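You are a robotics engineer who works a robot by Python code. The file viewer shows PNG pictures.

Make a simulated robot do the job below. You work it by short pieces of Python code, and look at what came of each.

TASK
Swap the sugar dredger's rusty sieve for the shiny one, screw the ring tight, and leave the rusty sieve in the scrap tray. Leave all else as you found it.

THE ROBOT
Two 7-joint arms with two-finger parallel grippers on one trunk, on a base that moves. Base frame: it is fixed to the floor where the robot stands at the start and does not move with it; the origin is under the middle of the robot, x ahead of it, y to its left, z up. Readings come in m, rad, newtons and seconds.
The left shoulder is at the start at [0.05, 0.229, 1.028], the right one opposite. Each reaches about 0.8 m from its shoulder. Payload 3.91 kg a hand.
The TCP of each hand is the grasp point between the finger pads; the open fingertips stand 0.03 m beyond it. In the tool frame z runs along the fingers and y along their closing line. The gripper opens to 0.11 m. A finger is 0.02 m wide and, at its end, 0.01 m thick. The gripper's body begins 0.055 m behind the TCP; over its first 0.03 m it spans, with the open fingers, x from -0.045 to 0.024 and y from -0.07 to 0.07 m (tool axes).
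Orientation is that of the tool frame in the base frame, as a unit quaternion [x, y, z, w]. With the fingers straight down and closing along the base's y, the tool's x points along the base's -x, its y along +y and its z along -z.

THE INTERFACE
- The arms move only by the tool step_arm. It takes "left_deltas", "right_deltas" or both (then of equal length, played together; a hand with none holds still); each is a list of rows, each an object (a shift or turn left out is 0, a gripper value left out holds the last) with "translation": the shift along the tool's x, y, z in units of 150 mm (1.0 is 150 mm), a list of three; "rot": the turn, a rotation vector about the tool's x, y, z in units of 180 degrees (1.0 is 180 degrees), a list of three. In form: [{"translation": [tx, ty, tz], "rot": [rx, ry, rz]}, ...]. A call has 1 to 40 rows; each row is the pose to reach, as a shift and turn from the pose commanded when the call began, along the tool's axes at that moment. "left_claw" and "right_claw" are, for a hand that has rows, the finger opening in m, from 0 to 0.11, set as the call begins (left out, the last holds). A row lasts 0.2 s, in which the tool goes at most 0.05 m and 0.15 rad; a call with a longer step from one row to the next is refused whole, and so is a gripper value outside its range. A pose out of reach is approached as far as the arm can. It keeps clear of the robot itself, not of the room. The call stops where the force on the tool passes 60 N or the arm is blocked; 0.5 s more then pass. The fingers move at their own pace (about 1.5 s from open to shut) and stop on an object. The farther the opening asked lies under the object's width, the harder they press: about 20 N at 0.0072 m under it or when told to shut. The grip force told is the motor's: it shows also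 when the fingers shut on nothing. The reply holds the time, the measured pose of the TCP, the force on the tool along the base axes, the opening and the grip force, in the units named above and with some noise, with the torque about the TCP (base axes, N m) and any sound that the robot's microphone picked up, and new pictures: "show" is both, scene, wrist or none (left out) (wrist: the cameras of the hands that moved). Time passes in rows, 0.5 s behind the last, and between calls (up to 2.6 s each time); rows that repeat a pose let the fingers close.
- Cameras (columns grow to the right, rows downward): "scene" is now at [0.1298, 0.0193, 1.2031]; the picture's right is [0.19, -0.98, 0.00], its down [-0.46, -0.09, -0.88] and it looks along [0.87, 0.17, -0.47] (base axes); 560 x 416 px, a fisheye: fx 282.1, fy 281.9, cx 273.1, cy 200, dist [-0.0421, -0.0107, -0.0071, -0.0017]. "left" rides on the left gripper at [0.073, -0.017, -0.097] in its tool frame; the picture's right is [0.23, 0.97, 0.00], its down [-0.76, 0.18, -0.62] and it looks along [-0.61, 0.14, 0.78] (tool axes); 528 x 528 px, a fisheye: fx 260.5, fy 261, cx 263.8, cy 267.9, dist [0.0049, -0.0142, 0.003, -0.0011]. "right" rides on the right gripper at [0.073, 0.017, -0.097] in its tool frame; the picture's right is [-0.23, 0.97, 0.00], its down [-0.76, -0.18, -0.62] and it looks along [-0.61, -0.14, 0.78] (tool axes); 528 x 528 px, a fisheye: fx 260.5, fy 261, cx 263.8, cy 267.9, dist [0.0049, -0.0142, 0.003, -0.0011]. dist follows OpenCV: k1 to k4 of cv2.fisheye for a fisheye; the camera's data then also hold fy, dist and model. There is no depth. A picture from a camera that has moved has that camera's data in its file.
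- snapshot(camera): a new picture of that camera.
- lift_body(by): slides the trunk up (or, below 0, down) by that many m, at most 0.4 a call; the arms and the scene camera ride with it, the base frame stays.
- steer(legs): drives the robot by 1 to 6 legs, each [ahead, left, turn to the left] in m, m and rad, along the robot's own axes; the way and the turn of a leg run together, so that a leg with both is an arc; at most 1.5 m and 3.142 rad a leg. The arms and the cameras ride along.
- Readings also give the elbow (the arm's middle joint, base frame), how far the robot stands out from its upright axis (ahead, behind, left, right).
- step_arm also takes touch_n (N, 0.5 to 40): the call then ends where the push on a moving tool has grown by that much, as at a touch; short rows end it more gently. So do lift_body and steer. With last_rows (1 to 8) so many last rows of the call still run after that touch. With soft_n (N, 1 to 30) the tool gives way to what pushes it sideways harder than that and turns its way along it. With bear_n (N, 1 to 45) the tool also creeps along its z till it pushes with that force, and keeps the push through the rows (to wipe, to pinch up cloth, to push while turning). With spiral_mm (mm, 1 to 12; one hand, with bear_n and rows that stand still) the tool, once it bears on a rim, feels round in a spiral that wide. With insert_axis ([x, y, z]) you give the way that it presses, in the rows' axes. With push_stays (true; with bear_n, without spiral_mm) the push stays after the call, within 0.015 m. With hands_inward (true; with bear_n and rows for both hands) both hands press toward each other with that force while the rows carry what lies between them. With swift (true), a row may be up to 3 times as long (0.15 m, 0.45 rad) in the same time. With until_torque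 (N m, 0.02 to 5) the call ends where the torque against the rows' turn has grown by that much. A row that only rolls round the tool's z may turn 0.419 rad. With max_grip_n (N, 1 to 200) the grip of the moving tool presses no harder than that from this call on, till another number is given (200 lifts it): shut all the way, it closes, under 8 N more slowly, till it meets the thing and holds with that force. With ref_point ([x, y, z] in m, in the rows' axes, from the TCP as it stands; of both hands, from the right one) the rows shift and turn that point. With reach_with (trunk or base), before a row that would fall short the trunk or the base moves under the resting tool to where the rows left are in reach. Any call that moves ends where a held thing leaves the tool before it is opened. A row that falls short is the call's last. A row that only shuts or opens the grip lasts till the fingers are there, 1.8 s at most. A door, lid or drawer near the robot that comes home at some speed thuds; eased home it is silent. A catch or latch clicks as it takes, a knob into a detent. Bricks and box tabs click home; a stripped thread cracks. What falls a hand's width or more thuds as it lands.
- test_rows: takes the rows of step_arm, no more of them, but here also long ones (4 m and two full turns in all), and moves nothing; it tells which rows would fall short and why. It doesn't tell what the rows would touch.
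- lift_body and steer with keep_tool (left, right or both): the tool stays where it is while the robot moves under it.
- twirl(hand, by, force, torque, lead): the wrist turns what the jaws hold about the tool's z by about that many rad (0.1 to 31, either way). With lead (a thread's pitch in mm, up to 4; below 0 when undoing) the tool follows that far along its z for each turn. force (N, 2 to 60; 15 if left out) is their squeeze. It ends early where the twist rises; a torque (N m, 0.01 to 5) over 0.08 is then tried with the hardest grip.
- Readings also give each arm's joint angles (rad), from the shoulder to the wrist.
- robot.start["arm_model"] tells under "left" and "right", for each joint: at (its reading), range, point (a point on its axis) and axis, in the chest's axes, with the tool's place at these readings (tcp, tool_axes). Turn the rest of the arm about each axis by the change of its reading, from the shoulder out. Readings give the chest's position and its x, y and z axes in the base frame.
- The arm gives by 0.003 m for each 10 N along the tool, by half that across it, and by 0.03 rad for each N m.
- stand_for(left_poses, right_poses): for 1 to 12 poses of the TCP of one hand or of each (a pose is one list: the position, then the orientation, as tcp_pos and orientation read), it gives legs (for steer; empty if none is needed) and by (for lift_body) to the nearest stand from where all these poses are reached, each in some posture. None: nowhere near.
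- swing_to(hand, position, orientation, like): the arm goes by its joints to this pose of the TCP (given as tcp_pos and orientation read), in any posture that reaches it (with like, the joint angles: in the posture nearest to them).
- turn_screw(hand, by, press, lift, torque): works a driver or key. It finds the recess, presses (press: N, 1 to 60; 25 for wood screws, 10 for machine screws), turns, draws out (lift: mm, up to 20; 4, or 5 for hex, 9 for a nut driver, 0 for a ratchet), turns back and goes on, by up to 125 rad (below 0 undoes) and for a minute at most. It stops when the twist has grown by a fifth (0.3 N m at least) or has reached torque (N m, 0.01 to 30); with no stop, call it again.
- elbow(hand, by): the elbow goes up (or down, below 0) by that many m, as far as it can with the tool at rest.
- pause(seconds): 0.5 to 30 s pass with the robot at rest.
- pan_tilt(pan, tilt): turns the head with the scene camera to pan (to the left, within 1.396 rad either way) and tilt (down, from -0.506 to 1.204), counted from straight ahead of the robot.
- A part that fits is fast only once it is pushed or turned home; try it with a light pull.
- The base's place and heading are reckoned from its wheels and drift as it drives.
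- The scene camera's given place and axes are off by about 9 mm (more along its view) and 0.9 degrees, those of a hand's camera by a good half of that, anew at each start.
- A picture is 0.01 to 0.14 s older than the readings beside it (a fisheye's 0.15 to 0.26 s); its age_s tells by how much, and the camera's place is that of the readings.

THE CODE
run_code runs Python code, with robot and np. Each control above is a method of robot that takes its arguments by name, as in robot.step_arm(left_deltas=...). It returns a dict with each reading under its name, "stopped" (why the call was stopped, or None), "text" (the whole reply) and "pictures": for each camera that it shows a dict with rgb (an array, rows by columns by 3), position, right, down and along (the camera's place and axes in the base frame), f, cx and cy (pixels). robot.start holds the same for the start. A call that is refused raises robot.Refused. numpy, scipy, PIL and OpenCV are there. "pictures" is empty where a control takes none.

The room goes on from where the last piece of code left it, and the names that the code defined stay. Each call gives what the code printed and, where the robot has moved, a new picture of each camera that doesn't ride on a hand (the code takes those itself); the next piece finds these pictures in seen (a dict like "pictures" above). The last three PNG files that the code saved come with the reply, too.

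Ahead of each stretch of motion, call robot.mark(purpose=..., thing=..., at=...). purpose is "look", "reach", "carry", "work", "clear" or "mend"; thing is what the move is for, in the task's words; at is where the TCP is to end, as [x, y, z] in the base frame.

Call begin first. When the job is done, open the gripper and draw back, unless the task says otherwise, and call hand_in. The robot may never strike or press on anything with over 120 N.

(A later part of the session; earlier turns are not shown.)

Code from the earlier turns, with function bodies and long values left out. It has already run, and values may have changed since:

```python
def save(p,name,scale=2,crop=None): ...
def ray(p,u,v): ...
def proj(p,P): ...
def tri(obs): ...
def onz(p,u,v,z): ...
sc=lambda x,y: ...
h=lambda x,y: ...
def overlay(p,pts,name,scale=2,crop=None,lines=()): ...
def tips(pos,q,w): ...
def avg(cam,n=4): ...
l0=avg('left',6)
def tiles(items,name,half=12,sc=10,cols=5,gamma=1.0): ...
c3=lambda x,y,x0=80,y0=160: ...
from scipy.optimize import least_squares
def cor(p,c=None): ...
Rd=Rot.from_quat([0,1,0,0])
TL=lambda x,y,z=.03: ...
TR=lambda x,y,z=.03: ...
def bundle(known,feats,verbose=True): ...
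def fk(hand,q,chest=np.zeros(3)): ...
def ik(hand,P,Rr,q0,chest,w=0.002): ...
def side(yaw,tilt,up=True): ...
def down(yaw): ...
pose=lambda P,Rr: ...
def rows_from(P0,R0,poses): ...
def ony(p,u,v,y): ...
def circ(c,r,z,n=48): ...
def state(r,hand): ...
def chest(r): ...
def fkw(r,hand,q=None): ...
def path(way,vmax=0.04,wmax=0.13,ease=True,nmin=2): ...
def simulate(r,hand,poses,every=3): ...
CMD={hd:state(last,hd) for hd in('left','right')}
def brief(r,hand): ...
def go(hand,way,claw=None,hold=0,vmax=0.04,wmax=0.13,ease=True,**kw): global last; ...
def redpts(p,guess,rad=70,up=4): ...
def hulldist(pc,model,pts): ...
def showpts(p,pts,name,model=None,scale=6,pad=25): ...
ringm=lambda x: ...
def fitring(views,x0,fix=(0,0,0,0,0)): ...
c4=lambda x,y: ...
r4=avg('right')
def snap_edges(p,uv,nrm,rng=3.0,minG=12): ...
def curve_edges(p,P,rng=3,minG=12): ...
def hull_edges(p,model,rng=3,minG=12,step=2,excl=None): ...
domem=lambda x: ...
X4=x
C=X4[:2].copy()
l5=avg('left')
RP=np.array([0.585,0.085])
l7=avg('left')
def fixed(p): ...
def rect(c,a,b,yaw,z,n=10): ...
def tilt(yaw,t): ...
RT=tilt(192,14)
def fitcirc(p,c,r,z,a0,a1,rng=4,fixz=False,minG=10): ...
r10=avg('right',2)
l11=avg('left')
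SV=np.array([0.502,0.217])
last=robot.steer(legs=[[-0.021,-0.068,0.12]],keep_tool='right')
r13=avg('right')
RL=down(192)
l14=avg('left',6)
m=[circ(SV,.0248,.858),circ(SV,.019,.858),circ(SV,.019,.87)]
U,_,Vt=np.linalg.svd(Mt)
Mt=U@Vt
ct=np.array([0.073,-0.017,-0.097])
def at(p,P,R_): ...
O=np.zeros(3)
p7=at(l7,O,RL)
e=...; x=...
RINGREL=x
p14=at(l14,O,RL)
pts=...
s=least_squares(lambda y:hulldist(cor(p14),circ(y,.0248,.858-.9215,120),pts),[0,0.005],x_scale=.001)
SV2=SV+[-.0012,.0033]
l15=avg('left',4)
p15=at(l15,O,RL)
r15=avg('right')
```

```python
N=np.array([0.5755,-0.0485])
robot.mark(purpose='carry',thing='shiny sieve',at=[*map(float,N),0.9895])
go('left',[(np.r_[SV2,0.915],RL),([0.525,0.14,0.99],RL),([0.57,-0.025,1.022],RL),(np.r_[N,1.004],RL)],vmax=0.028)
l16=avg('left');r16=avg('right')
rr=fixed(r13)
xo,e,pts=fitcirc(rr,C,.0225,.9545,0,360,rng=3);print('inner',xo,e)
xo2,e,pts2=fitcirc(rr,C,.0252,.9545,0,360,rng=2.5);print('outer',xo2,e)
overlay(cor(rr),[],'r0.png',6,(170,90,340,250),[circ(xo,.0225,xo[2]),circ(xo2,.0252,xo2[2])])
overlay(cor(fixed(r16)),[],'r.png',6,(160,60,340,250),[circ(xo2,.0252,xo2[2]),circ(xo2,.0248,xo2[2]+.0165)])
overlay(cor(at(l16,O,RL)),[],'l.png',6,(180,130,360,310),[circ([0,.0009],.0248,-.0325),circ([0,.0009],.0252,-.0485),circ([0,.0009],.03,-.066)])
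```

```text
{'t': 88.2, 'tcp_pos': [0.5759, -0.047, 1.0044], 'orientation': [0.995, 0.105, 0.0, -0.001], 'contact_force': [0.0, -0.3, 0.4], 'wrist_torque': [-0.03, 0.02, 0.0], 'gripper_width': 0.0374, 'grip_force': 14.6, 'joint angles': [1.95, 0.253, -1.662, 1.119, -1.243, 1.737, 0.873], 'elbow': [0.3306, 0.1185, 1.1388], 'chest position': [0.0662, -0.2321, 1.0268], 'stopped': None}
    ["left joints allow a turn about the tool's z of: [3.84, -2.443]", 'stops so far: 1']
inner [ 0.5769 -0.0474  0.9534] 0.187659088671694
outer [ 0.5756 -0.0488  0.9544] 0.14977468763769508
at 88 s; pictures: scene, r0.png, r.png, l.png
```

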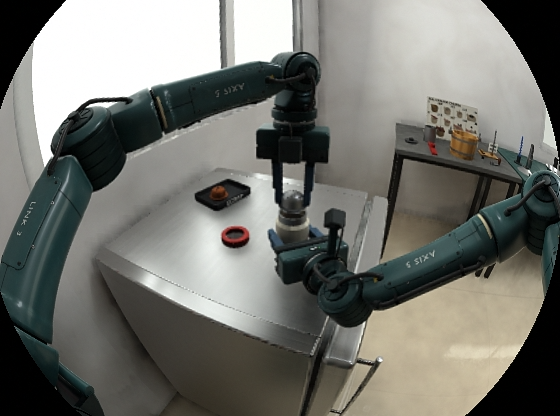

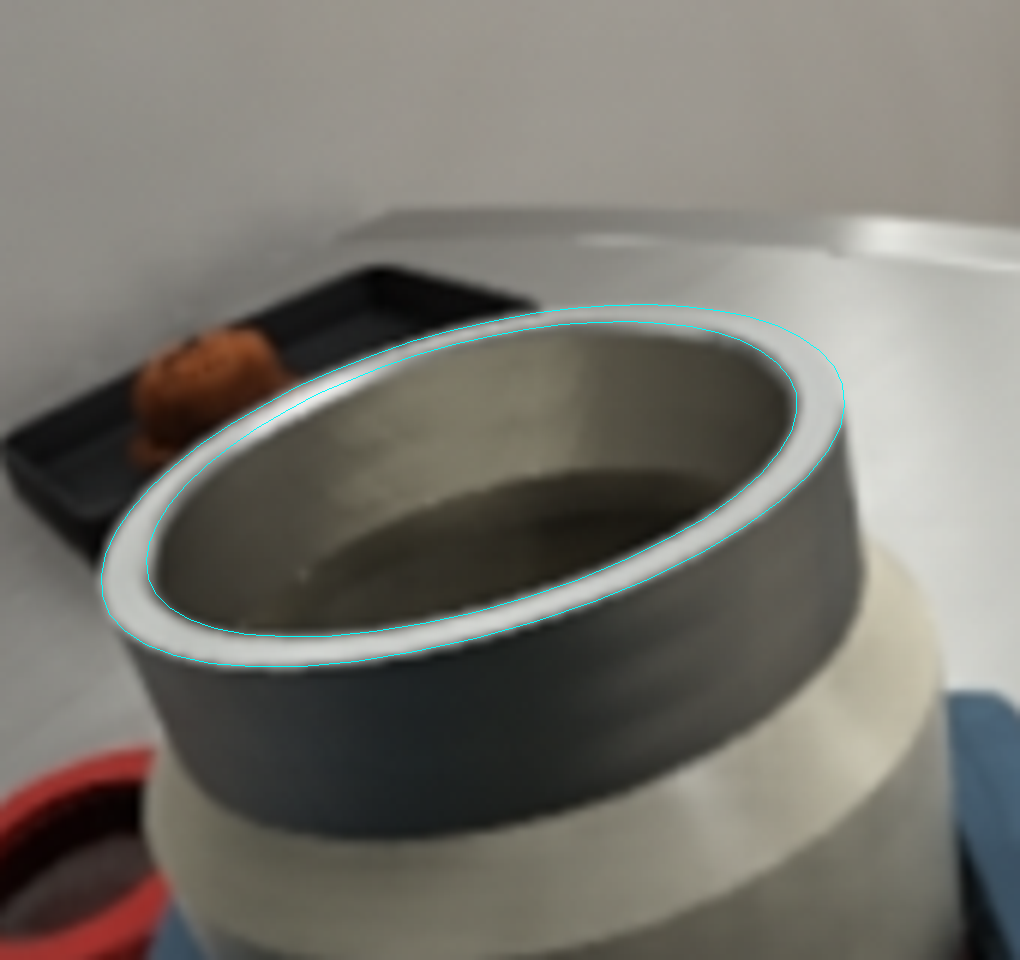

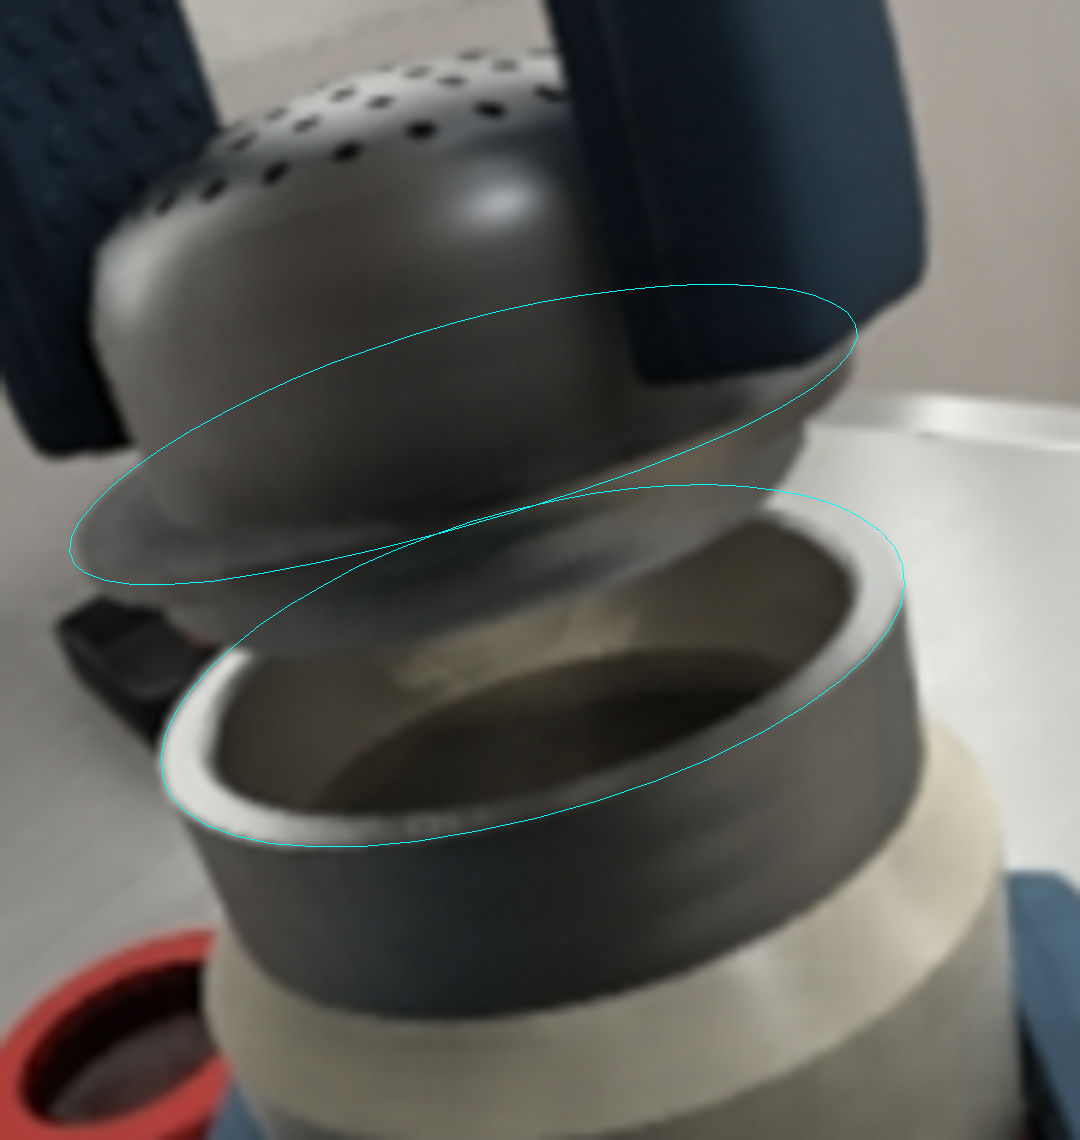

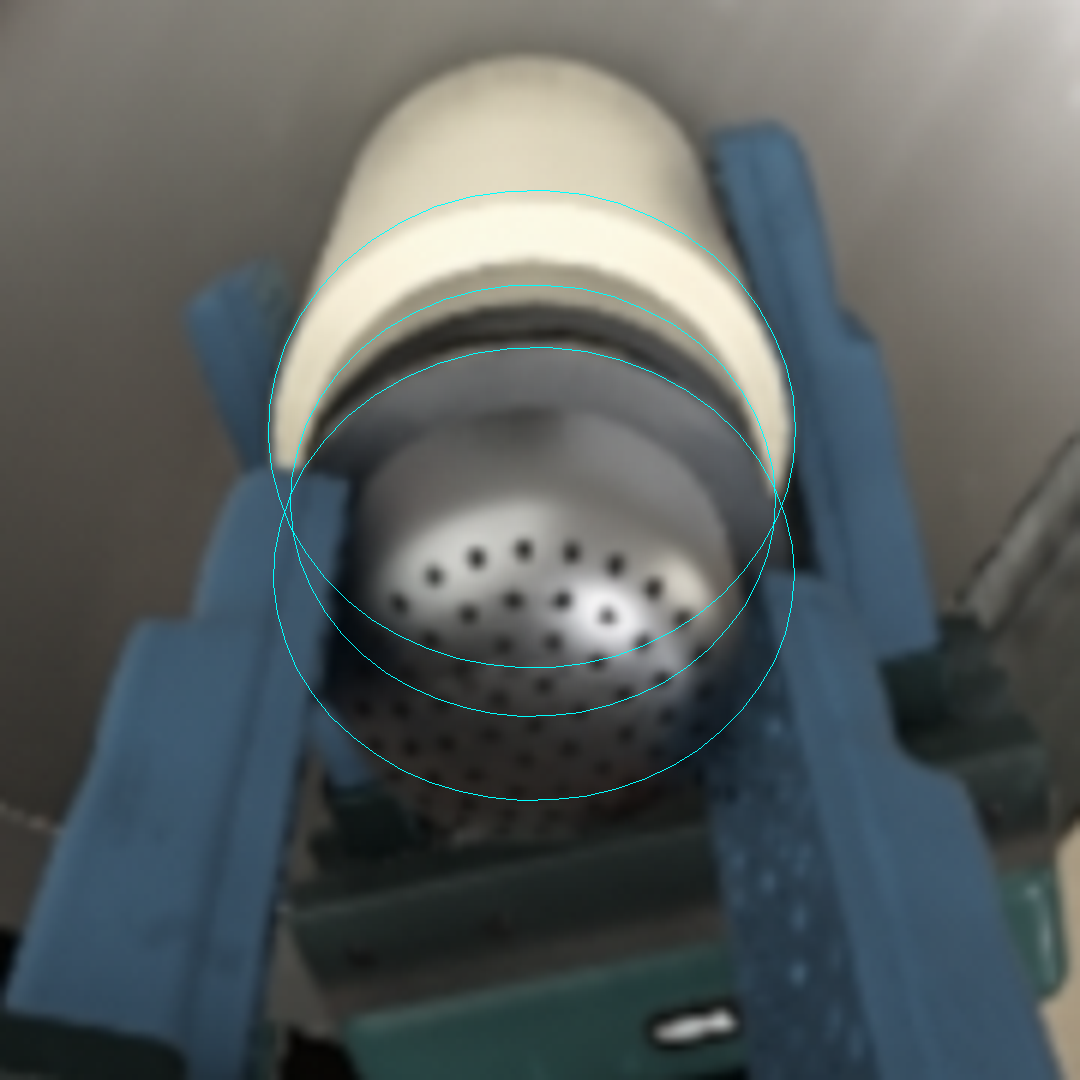

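```python
N=N+[-.0003,0]
go('left',[(np.r_[N,0.985],RL)],vmax=0.002,ease=False,touch_n=3.5)
print(last['right_tcp_pos'],last['right_contact_force'],fkw(last,'left')[0])
l17=avg('left');r17=avg('right')
overlay(cor(fixed(r17)),[],'r.png',6,(160,80,340,250),[circ(xo2,.0252,xo2[2])]);save(r17,'r1.png',6,(160,80,340,250));save(r10,'r0.png',6,(160,80,340,250))
```

```text
{'t': 90.7, 'tcp_pos': [0.5763, -0.0475, 0.989], 'orientation': [0.995, 0.105, 0.0, 0.0], 'contact_force': [-0.4, 0.4, 1.2], 'wrist_torque': [-0.02, -0.03, 0.0], 'gripper_width': 0.0374, 'grip_force': 15.1, 'joint angles': [1.929, 0.265, -1.669, 1.15, -1.253, 1.71, 0.887], 'elbow': [0.3304, 0.123, 1.1304], 'chest position': [0.0662, -0.2321, 1.0268], 'stopped': "stopped in row 10 (left hand): the force on the tool changed by as much as was asked; the commanded pose now lies on the row's line, as far along as the tool got"}
    ["left joints allow a turn about the tool's z of: [3.84, -2.443]", 'stops so far: 1', "stopped in row 10 (left hand): the force on the tool changed by as much as was asked; the commanded pose now lies on the row's line, as far along as the tool got"]
[0.5687, -0.0546, 0.9074] [0.4, 0.5, -3.8] [ 0.5755 -0.0479  0.9891]
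at 91 s; pictures: scene, r.png, r1.png, r0.png
```

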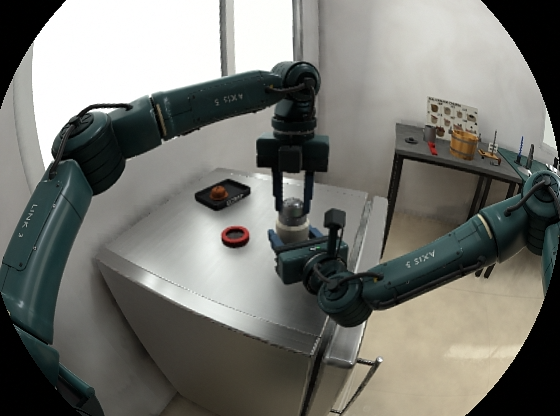

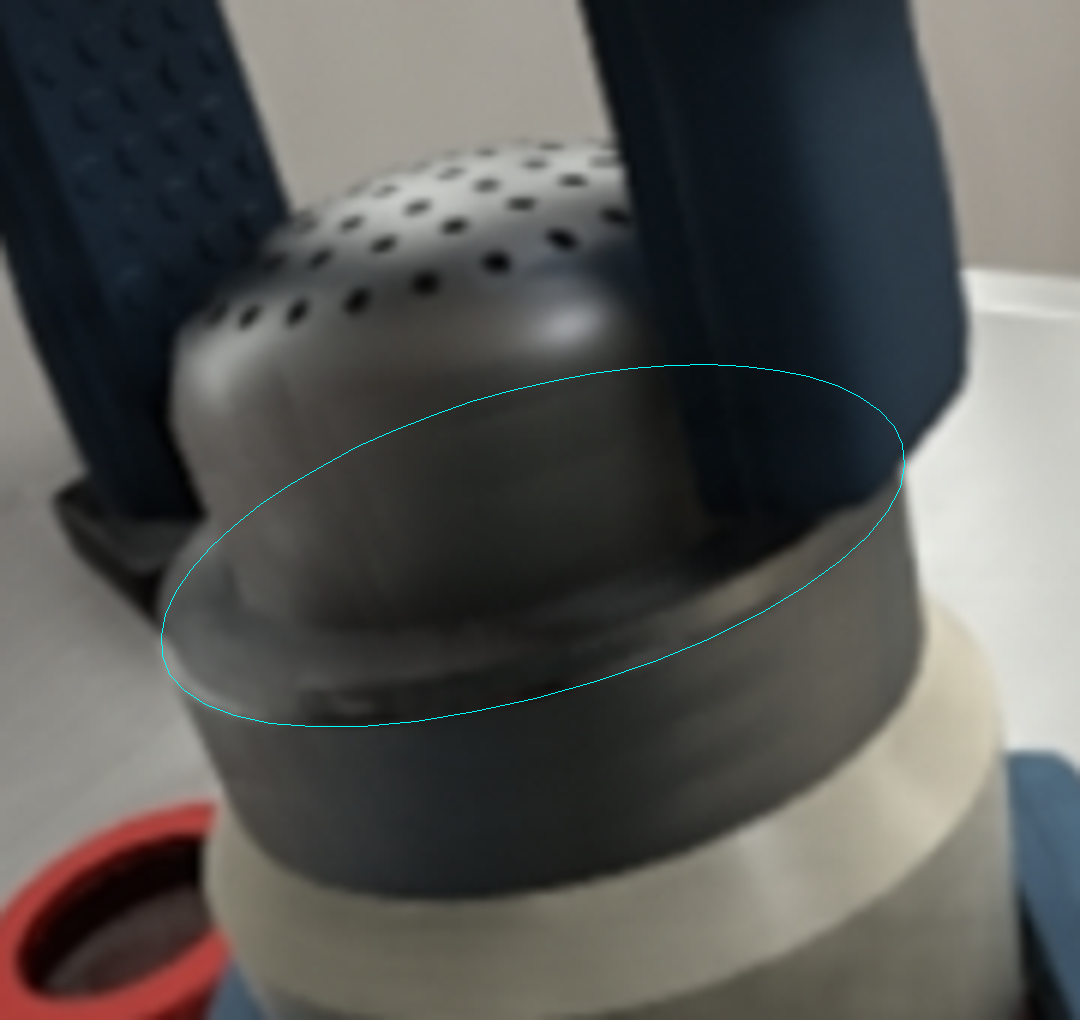

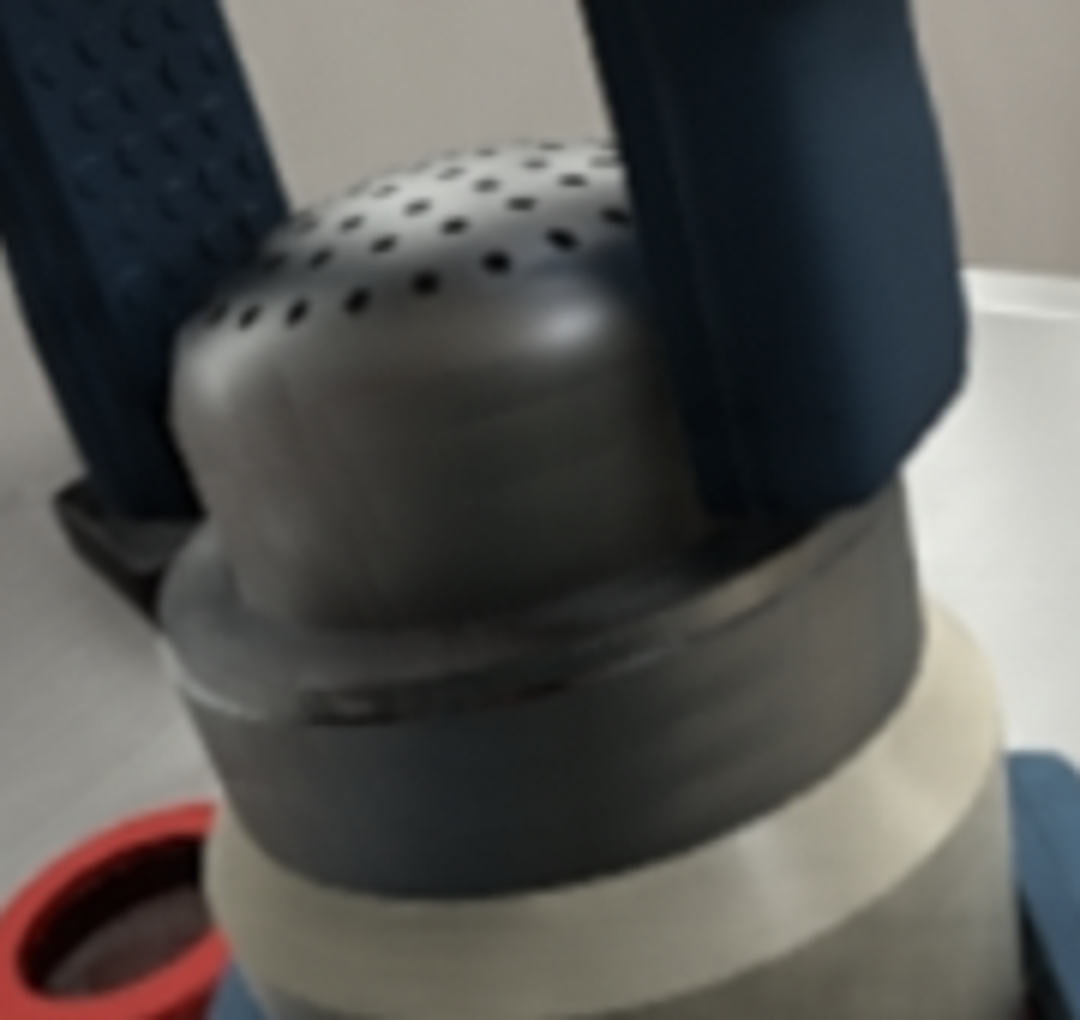

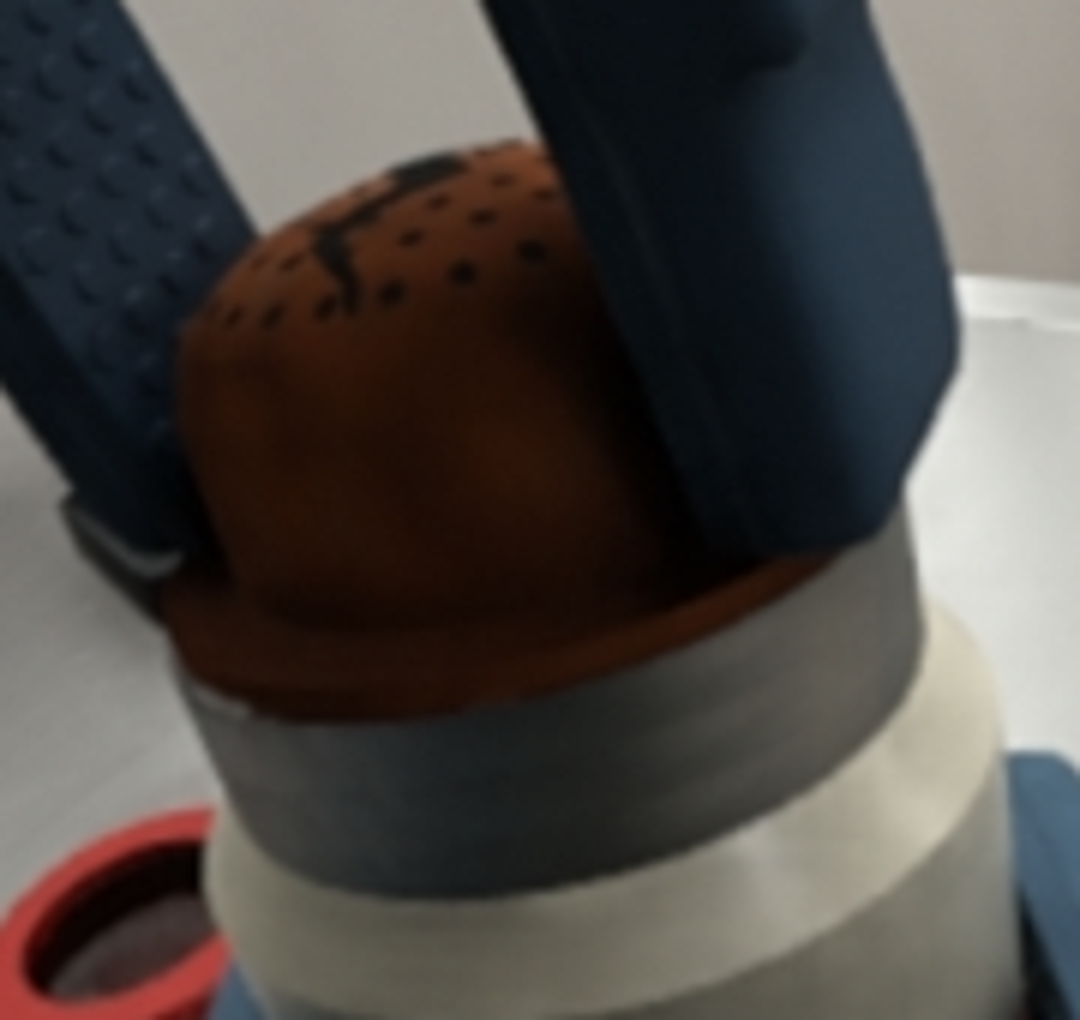

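```python
CMD['left']=(np.r_[N,0.9887],RL)
robot.mark(purpose='clear',thing='shiny sieve',at=[*map(float,N),0.9887])
go('left',[],claw=0.074,hold=1)
RP2=RP+[-.0007,.0008]
robot.mark(purpose='reach',thing='ring',at=[*map(float,RP2),0.8825])
go('left',[(np.r_[N,1.018],RL),([0.578,-0.02,1.03],RL),([0.583,0.06,1.005],RL),(np.r_[RP2,0.95],RL),(np.r_[RP2,0.908],RL)],vmax=0.028)
l18=avg('left');r18=avg('right')
p=at(l18,O,RL);x=RINGREL.copy();x[2]-=0.0255
for it in range(3): x,e=fitring([(p,hull_edges(p,np.vstack(ringm(x)),6 if it==0 else 3))],x,(0,0,1,1,1))
print(x,e,RINGREL);dR=x[:2]-RINGREL[:2];print(dR)
overlay(cor(p),[],'l.png',5,(170,120,370,300),ringm(x));save(r18,'r.png',5,(140,80,350,280))
```

```text
{'t': 91.4, 'tcp_pos': [0.5765, -0.0475, 0.9888], 'orientation': [0.995, 0.105, -0.001, 0.0], 'contact_force': [-0.2, 0.5, 0.2], 'wrist_torque': [0.02, -0.02, 0.0], 'gripper_width': 0.0745, 'grip_force': 0.0, 'joint angles': [1.929, 0.265, -1.669, 1.148, -1.253, 1.71, 0.887], 'elbow': [0.3351, 0.1223, 1.1323], 'chest position': [0.0662, -0.2321, 1.0268], 'stopped': None}
    ['left_mean force: [-0.2, -0.02, 0.32]', 'right_mean force: [-0.07, 0.09, -1.99]', "left joints allow a turn about the tool's z of: [3.84, -2.443]", 'stops so far: 1']
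{'t': 93.8, 'tcp_pos': [0.5835, 0.0867, 0.9069], 'orientation': [0.995, 0.105, -0.001, 0.0], 'contact_force': [-0.3, -0.4, -0.2], 'wrist_torque': [-0.02, -0.01, 0.04], 'gripper_width': 0.0745, 'grip_force': 0.0, 'joint angles': [1.787, 0.527, -1.721, 1.185, -1.384, 1.606, 0.644], 'elbow': [0.3024, 0.1958, 1.0844], 'chest position': [0.0662, -0.2321, 1.0268], 'stopped': None}
    ["left joints allow a turn about the tool's z of: [3.665, -2.443]", 'stops so far: 1']
[ 0.002  -0.0007 -0.0431  0.029   0.0144] 0.6448895714362504 [-0.0009  0.0007 -0.0176  0.0295  0.0144]
[ 0.003  -0.0014]
at 94 s; pictures: scene, l.png, r.png
```

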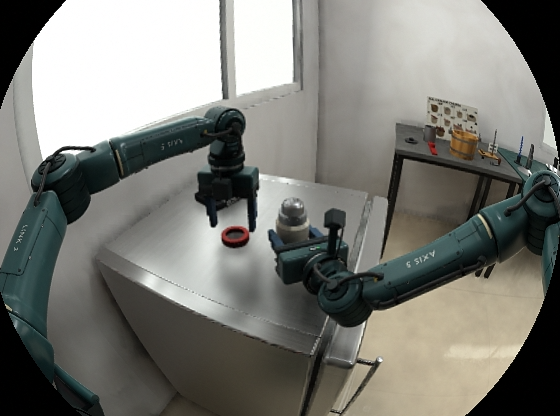

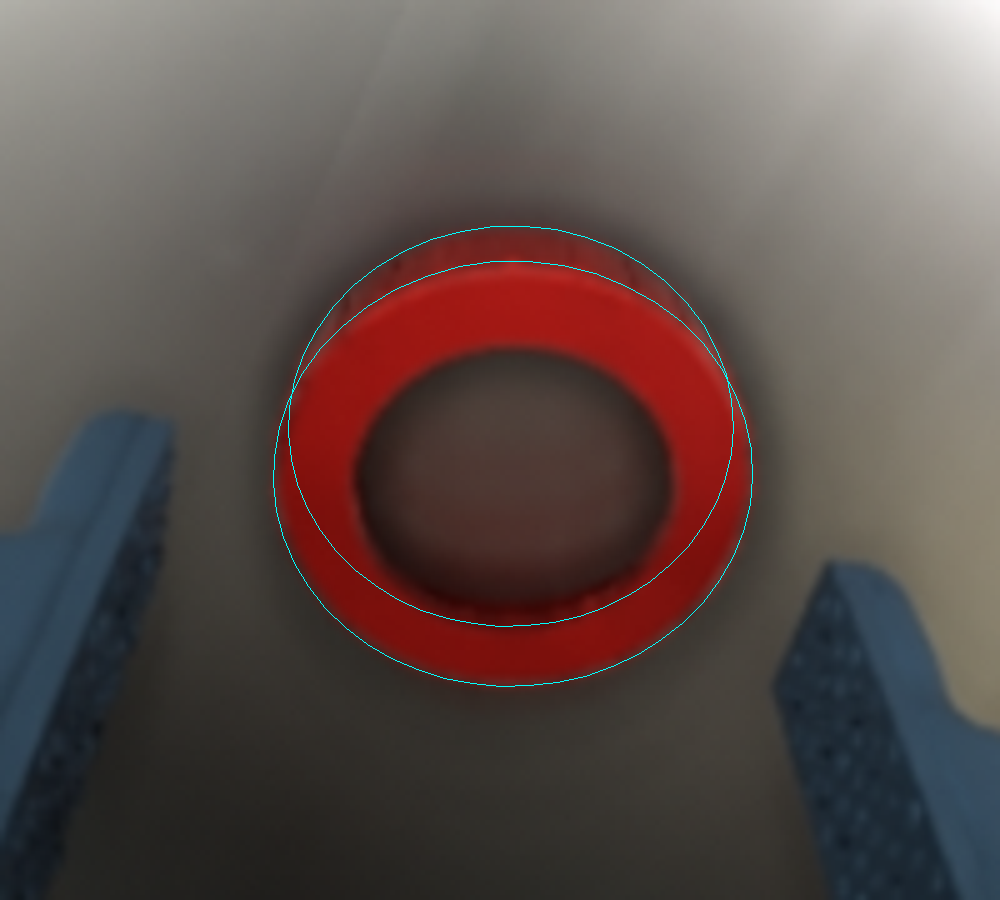

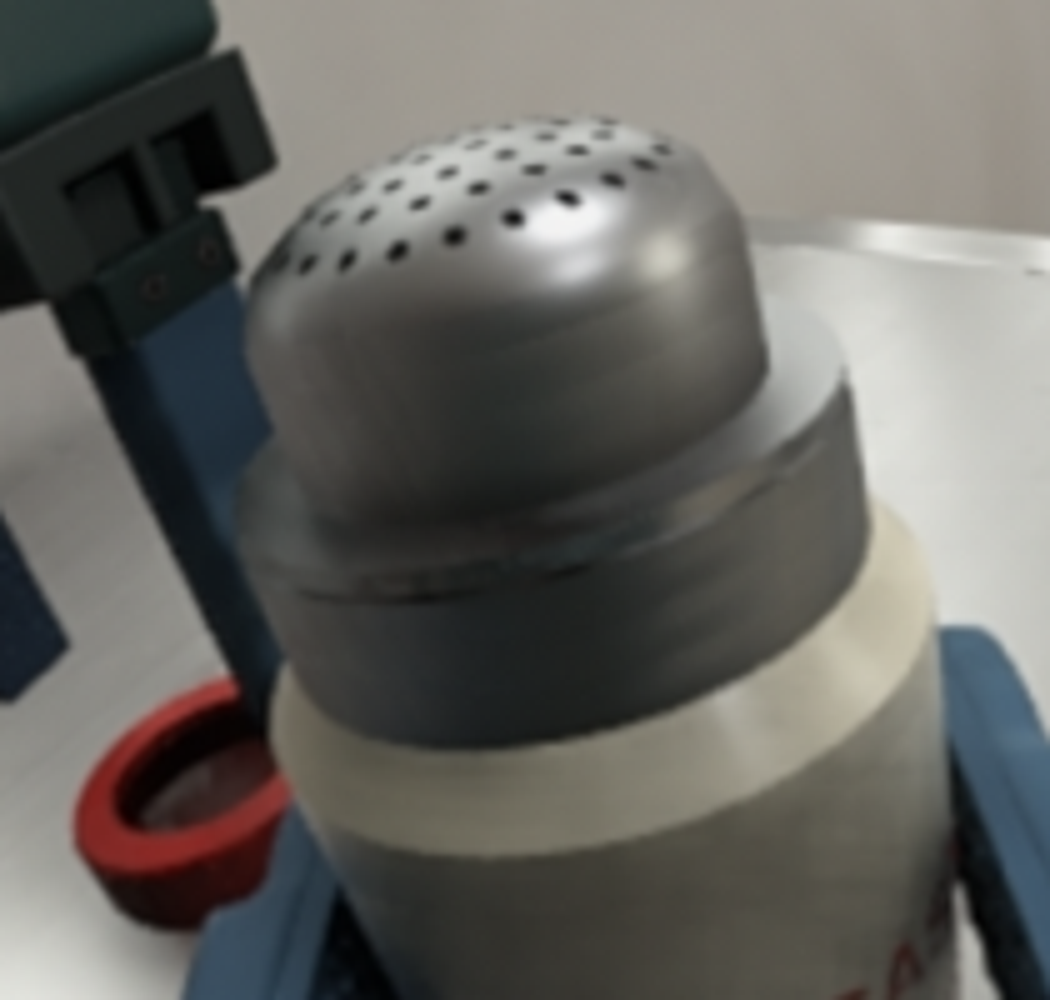

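```python
RP3=RP2+[.0024,-.0015]
robot.mark(purpose='reach',thing='ring',at=[*map(float,RP3),0.883])
go('left',[(np.r_[RP3,0.897],RL),(np.r_[RP3,0.883],RL)],vmax=0.01)
go('left',[],claw=0.0,hold=1,max_grip_n=200)
l19=avg('left');p=at(l19,O,RL);x=RINGREL.copy()
for it in range(3): x,e=fitring([(p,hull_edges(p,np.vstack(ringm(x)),5 if it==0 else 3))],x,(0,0,0,1,1))
print(x,e,RINGREL);RINGREL2=x
print(fitcirc(p7,RINGREL[:2],.0197,-.0165,-100,120,fixz=True)[:2],fitcirc(p,x[:2],.0197,-.0165,-100,120,fixz=True)[:2])
if 0.056<last['left_gripper_width']<0.061 and not last['stopped']:
    robot.mark(purpose='carry',thing='ring',at=[*map(float,N),0.983])
    go('left',[(np.r_[RP3,0.93],RL),([0.584,0.062,1.005],RL),([0.578,-0.015,1.034],RL),(np.r_[N,1.024],RL),(np.r_[N,1.006],RL)],vmax=0.025)
    l20=avg('left');r20=avg('right')
    xr=np.array([*X4[:2],X4[2]+0.0295,X4[3],X4[4]]);pr=fixed(r20)
    overlay(cor(pr),[],'r.png',5,(130,50,350,260),ringm(xr));overlay(cor(at(l20,O,RL)),[],'l.png',6,(180,130,360,310),[circ([0,.0009],.03,-.068)])
```

```text
{'t': 94.8, 'tcp_pos': [0.5865, 0.0854, 0.8839], 'orientation': [0.995, 0.105, -0.001, 0.0], 'contact_force': [-0.2, 0.1, 0.7], 'wrist_torque': [-0.01, -0.03, 0.03], 'gripper_width': 0.0745, 'grip_force': 0.0, 'joint angles': [1.747, 0.52, -1.73, 1.18, -1.403, 1.564, 0.644], 'elbow': [0.3074, 0.1947, 1.0762], 'chest position': [0.0662, -0.2321, 1.0268], 'stopped': None}
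    ["left joints allow a turn about the tool's z of: [3.665, -2.443]", 'stops so far: 1']
{'t': 95.8, 'tcp_pos': [0.5867, 0.0854, 0.8836], 'orientation': [0.995, 0.105, 0.0, 0.0], 'contact_force': [-0.4, -0.4, -0.5], 'wrist_torque': [0.01, 0.01, 0.01], 'gripper_width': 0.0586, 'grip_force': 20.3, 'joint angles': [1.747, 0.518, -1.731, 1.18, -1.403, 1.564, 0.644], 'elbow': [0.3074, 0.1947, 1.0762], 'chest position': [0.0662, -0.2322, 1.0268], 'stopped': None}
    ['left_mean force: [-0.19, 0.12, 0.33]', 'right_mean force: [0.08, -0.03, -1.82]', "left joints allow a turn about the tool's z of: [3.665, -2.443]", 'stops so far: 1']
[-0.003   0.0004 -0.0199  0.0295  0.0144] 0.7477797847048903 [-0.0009  0.0007 -0.0176  0.0295  0.0144]
(array([-0.0011,  0.0004, -0.0165]), np.float64(0.21210920995685)) (array([-0.0021,  0.0008, -0.0165]), np.float64(0.22621363329881206))
{'t': 98.7, 'tcp_pos': [0.5744, -0.0479, 1.0068], 'orientation': [0.995, 0.105, 0.0, -0.001], 'contact_force': [0.4, 0.1, -0.8], 'wrist_torque': [-0.03, -0.01, 0.0], 'gripper_width': 0.0586, 'grip_force': 19.9, 'joint angles': [1.948, 0.253, -1.646, 1.121, -1.25, 1.749, 0.878], 'elbow': [0.3312, 0.1187, 1.1382], 'chest position': [0.0662, -0.2322, 1.0269], 'stopped': None}
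    ["left joints allow a turn about the tool's z of: [3.84, -2.443]", 'stops so far: 1']
at 99 s; pictures: scene, r.png, l.png
```

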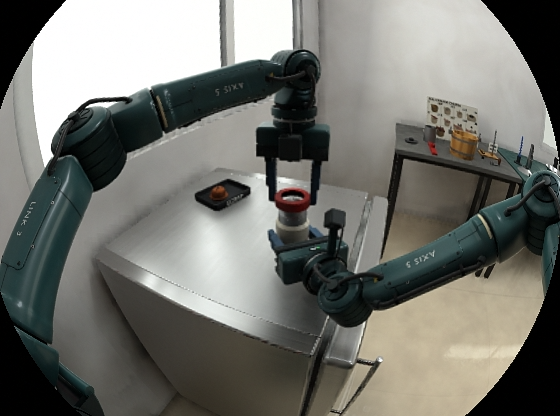

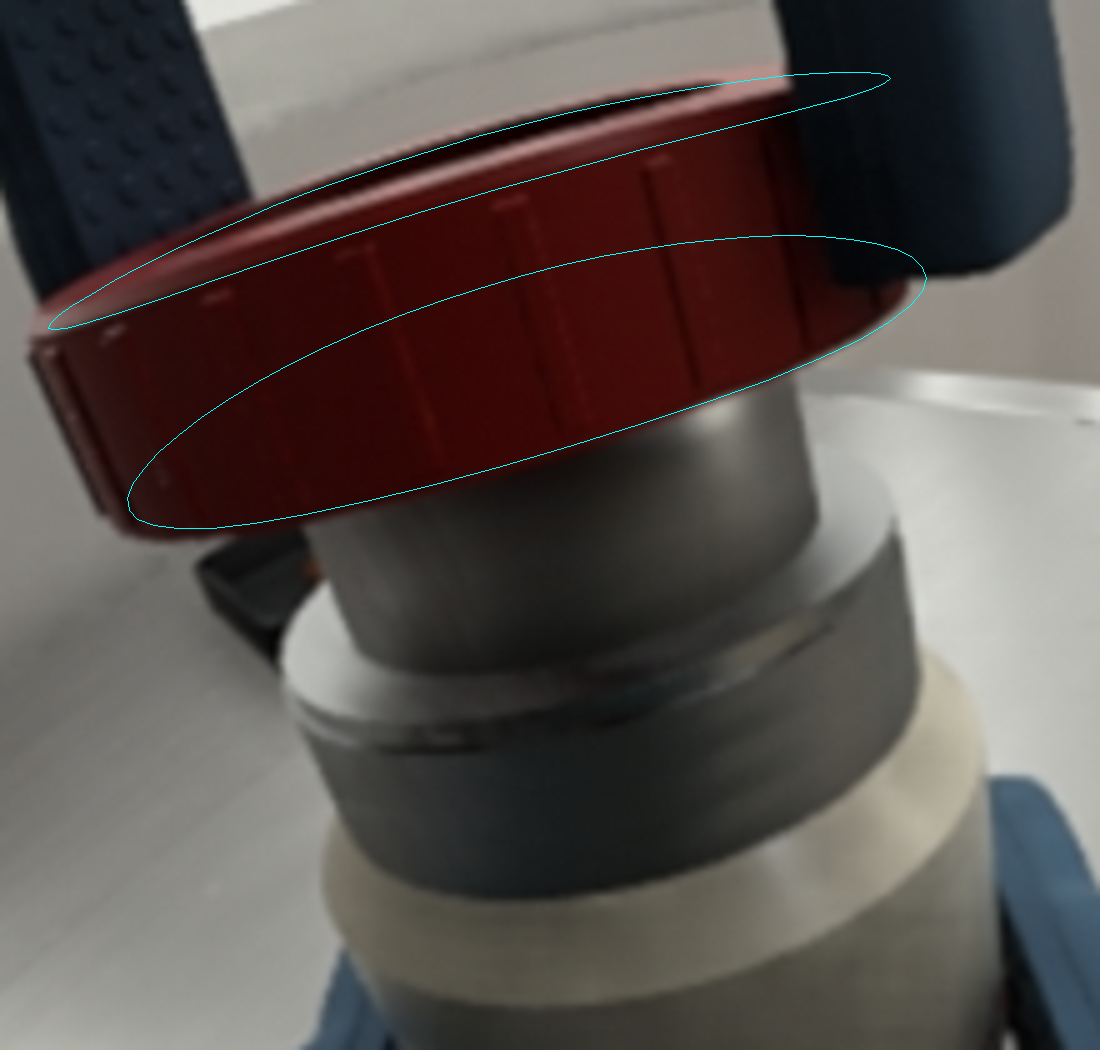

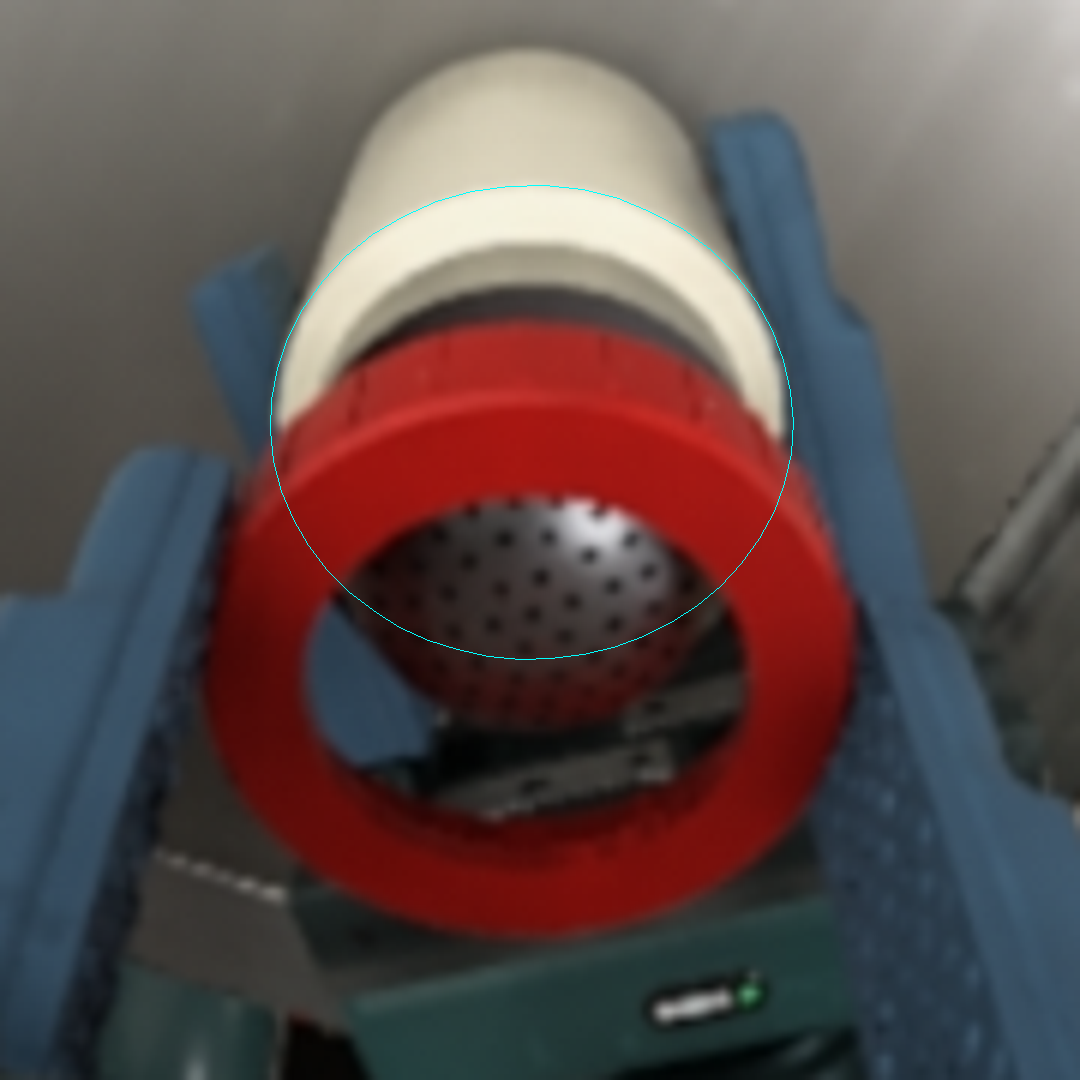

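```python
N2=N+[.0017,.0003]
go('left',[(np.r_[N2,1.001],RL),(np.r_[N2,0.977],RL)],vmax=0.003,ease=False,touch_n=4)
print(last['right_tcp_pos'],last['right_contact_force'],fkw(last,'left')[0])
l21=avg('left');r21=avg('right')
dz=last['left_tcp_pos'][2]-1.0065
xr=np.array([*X4[:2],X4[2]+0.0295+dz,X4[3],X4[4]]);print('ring above tight',0.0295+dz)
overlay(cor(fixed(r21)),[],'r.png',5,(130,70,350,270),ringm(xr));save(l21,'l.png',6,(180,130,360,310))
```

```text
{'t': 101.3, 'tcp_pos': [0.5774, -0.0475, 0.984], 'orientation': [0.995, 0.105, 0.0, 0.0], 'contact_force': [0.6, 0.6, 0.8], 'wrist_torque': [0.0, -0.02, -0.03], 'gripper_width': 0.0586, 'grip_force': 19.8, 'joint angles': [1.911, 0.264, -1.66, 1.148, -1.271, 1.707, 0.887], 'elbow': [0.334, 0.1251, 1.1271], 'chest position': [0.0662, -0.2321, 1.0269], 'stopped': "stopped in row 10 (left hand): the force on the tool changed by as much as was asked; the commanded pose now lies on the row's line, as far along as the tool got"}
    ["left joints allow a turn about the tool's z of: [3.84, -2.443]", 'stops so far: 1', "stopped in row 10 (left hand): the force on the tool changed by as much as was asked; the commanded pose now lies on the row's line, as far along as the tool got"]
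[0.569, -0.0541, 0.905] [0.0, 0.1, -2.6] [ 0.5777 -0.0476  0.983 ]
ring above tight 0.007000000000000034
at 101 s; pictures: scene, r.png, l.png
```

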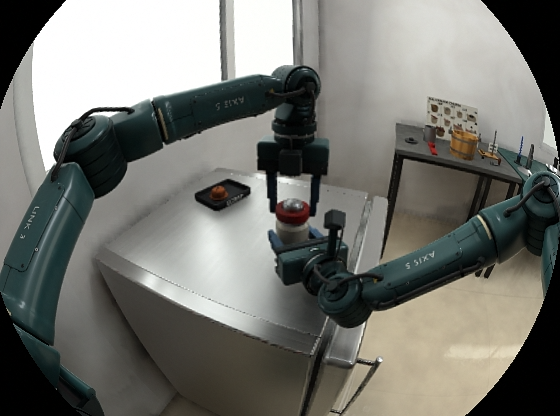

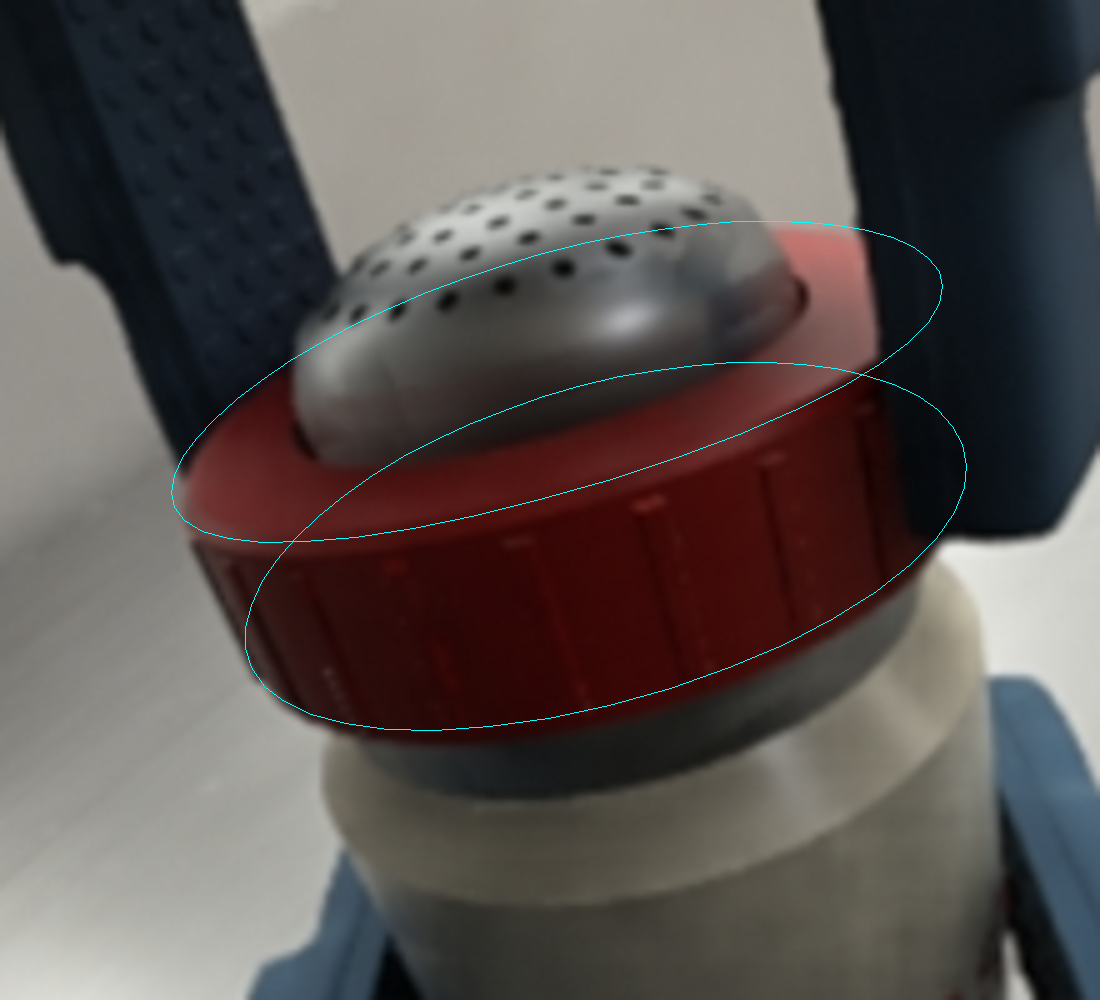

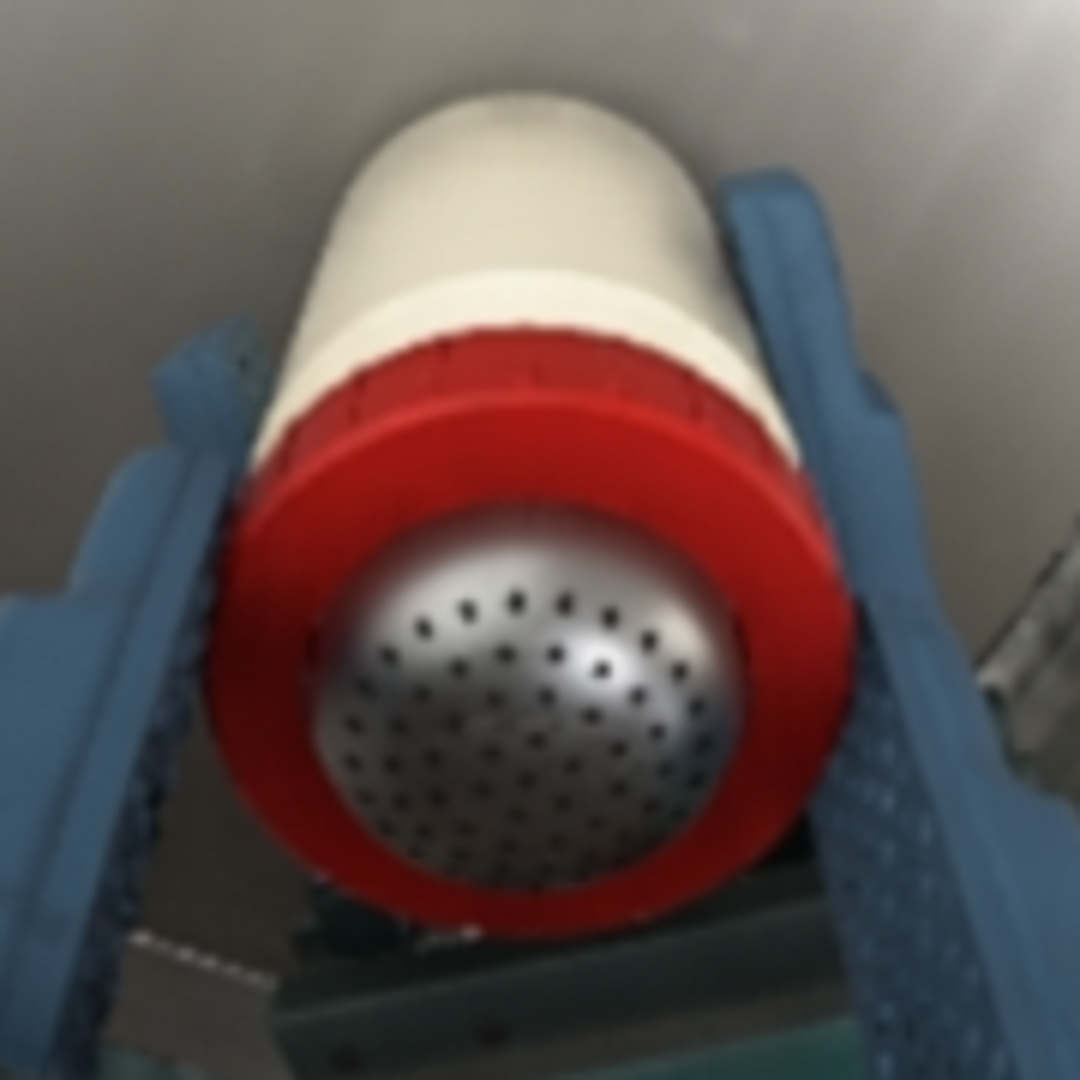

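```python
robot.mark(purpose='work',thing='ring',at=[*map(float,N),0.978])
n=18;A=2.6
rows=[{'translation':[0,0,0.003*A*(i+1)/n/2/np.pi/0.15],'rot':[0,0,A*(i+1)/n/np.pi]} for i in range(n)]
last=robot.step_arm(left_deltas=rows,ref_point=[-0.0024,0,0],bear_n=4,until_torque=0.3);brief(last,'left');brief(last,'right')
CMD['left']=((state(last,'left')[0]+fkw(last,'left')[0])/2,state(last,'left')[1])
l22=avg('left');r22=avg('right')
def ringh(p,z0):
    pr=fixed(p);a=np.radians(np.linspace(170,290,80));z=z0
    for it in range(3):
        P=np.c_[X4[0]+X4[3]*np.cos(a),X4[1]+X4[3]*np.sin(a),np.full(80,z)];e=curve_edges(pr,P,5 if it==0 else 2.5,10)
        z=least_squares(lambda y:hulldist(cor(pr),circ(X4[:2],X4[3],y[0],120),e),[z],loss='cauchy',f_scale=.5,x_scale=.001).x[0]
    return z
Z0=ringh(r4,X4[2]-X4[4]);print('height over tight',ringh(r21,Z0+.006)-Z0,ringh(r22,Z0+.005)-Z0)
overlay(cor(fixed(r22)),[],'r.png',4,(130,70,370,290),ringm(X4));save(l22,'l.png',2)
```

```text
{'t': 105.3, 'tcp_pos': [0.5723, -0.0499, 0.9831], 'orientation': [-0.366, 0.931, -0.001, 0.001], 'contact_force': [-1.1, -0.3, 4.2], 'wrist_torque': [-0.01, 0.07, 0.05], 'gripper_width': 0.0586, 'grip_force': 19.8, 'joint angles': [1.813, 0.274, -1.489, 1.176, -1.408, 1.794, -1.676], 'elbow': [0.3435, 0.1276, 1.1022], 'chest position': [0.0659, -0.2322, 1.0269], 'stopped': None}
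    ["left joints allow a turn about the tool's z of: [1.222, -4.712]", 'stops so far: 1']
{'t': 105.3, 'tcp_pos': [0.5689, -0.0542, 0.9049], 'orientation': [0.705, 0.269, 0.613, -0.235], 'contact_force': [1.3, 0.1, -1.0], 'wrist_torque': [0.01, 0.02, -0.02], 'gripper_width': 0.0598, 'grip_force': 19.9, 'joint angles': [1.836, 0.204, -2.169, 1.895, -0.072, -1.072, -0.972], 'elbow': [0.4639, -0.4298, 1.0968], 'chest position': [0.0659, -0.2322, 1.0269], 'stopped': None}
    ["left joints allow a turn about the tool's z of: [1.222, -4.712]", 'stops so far: 1']
height over tight 0.005787606556335256 0.004623877943281562
at 105 s; pictures: scene, r.png, l.png
```

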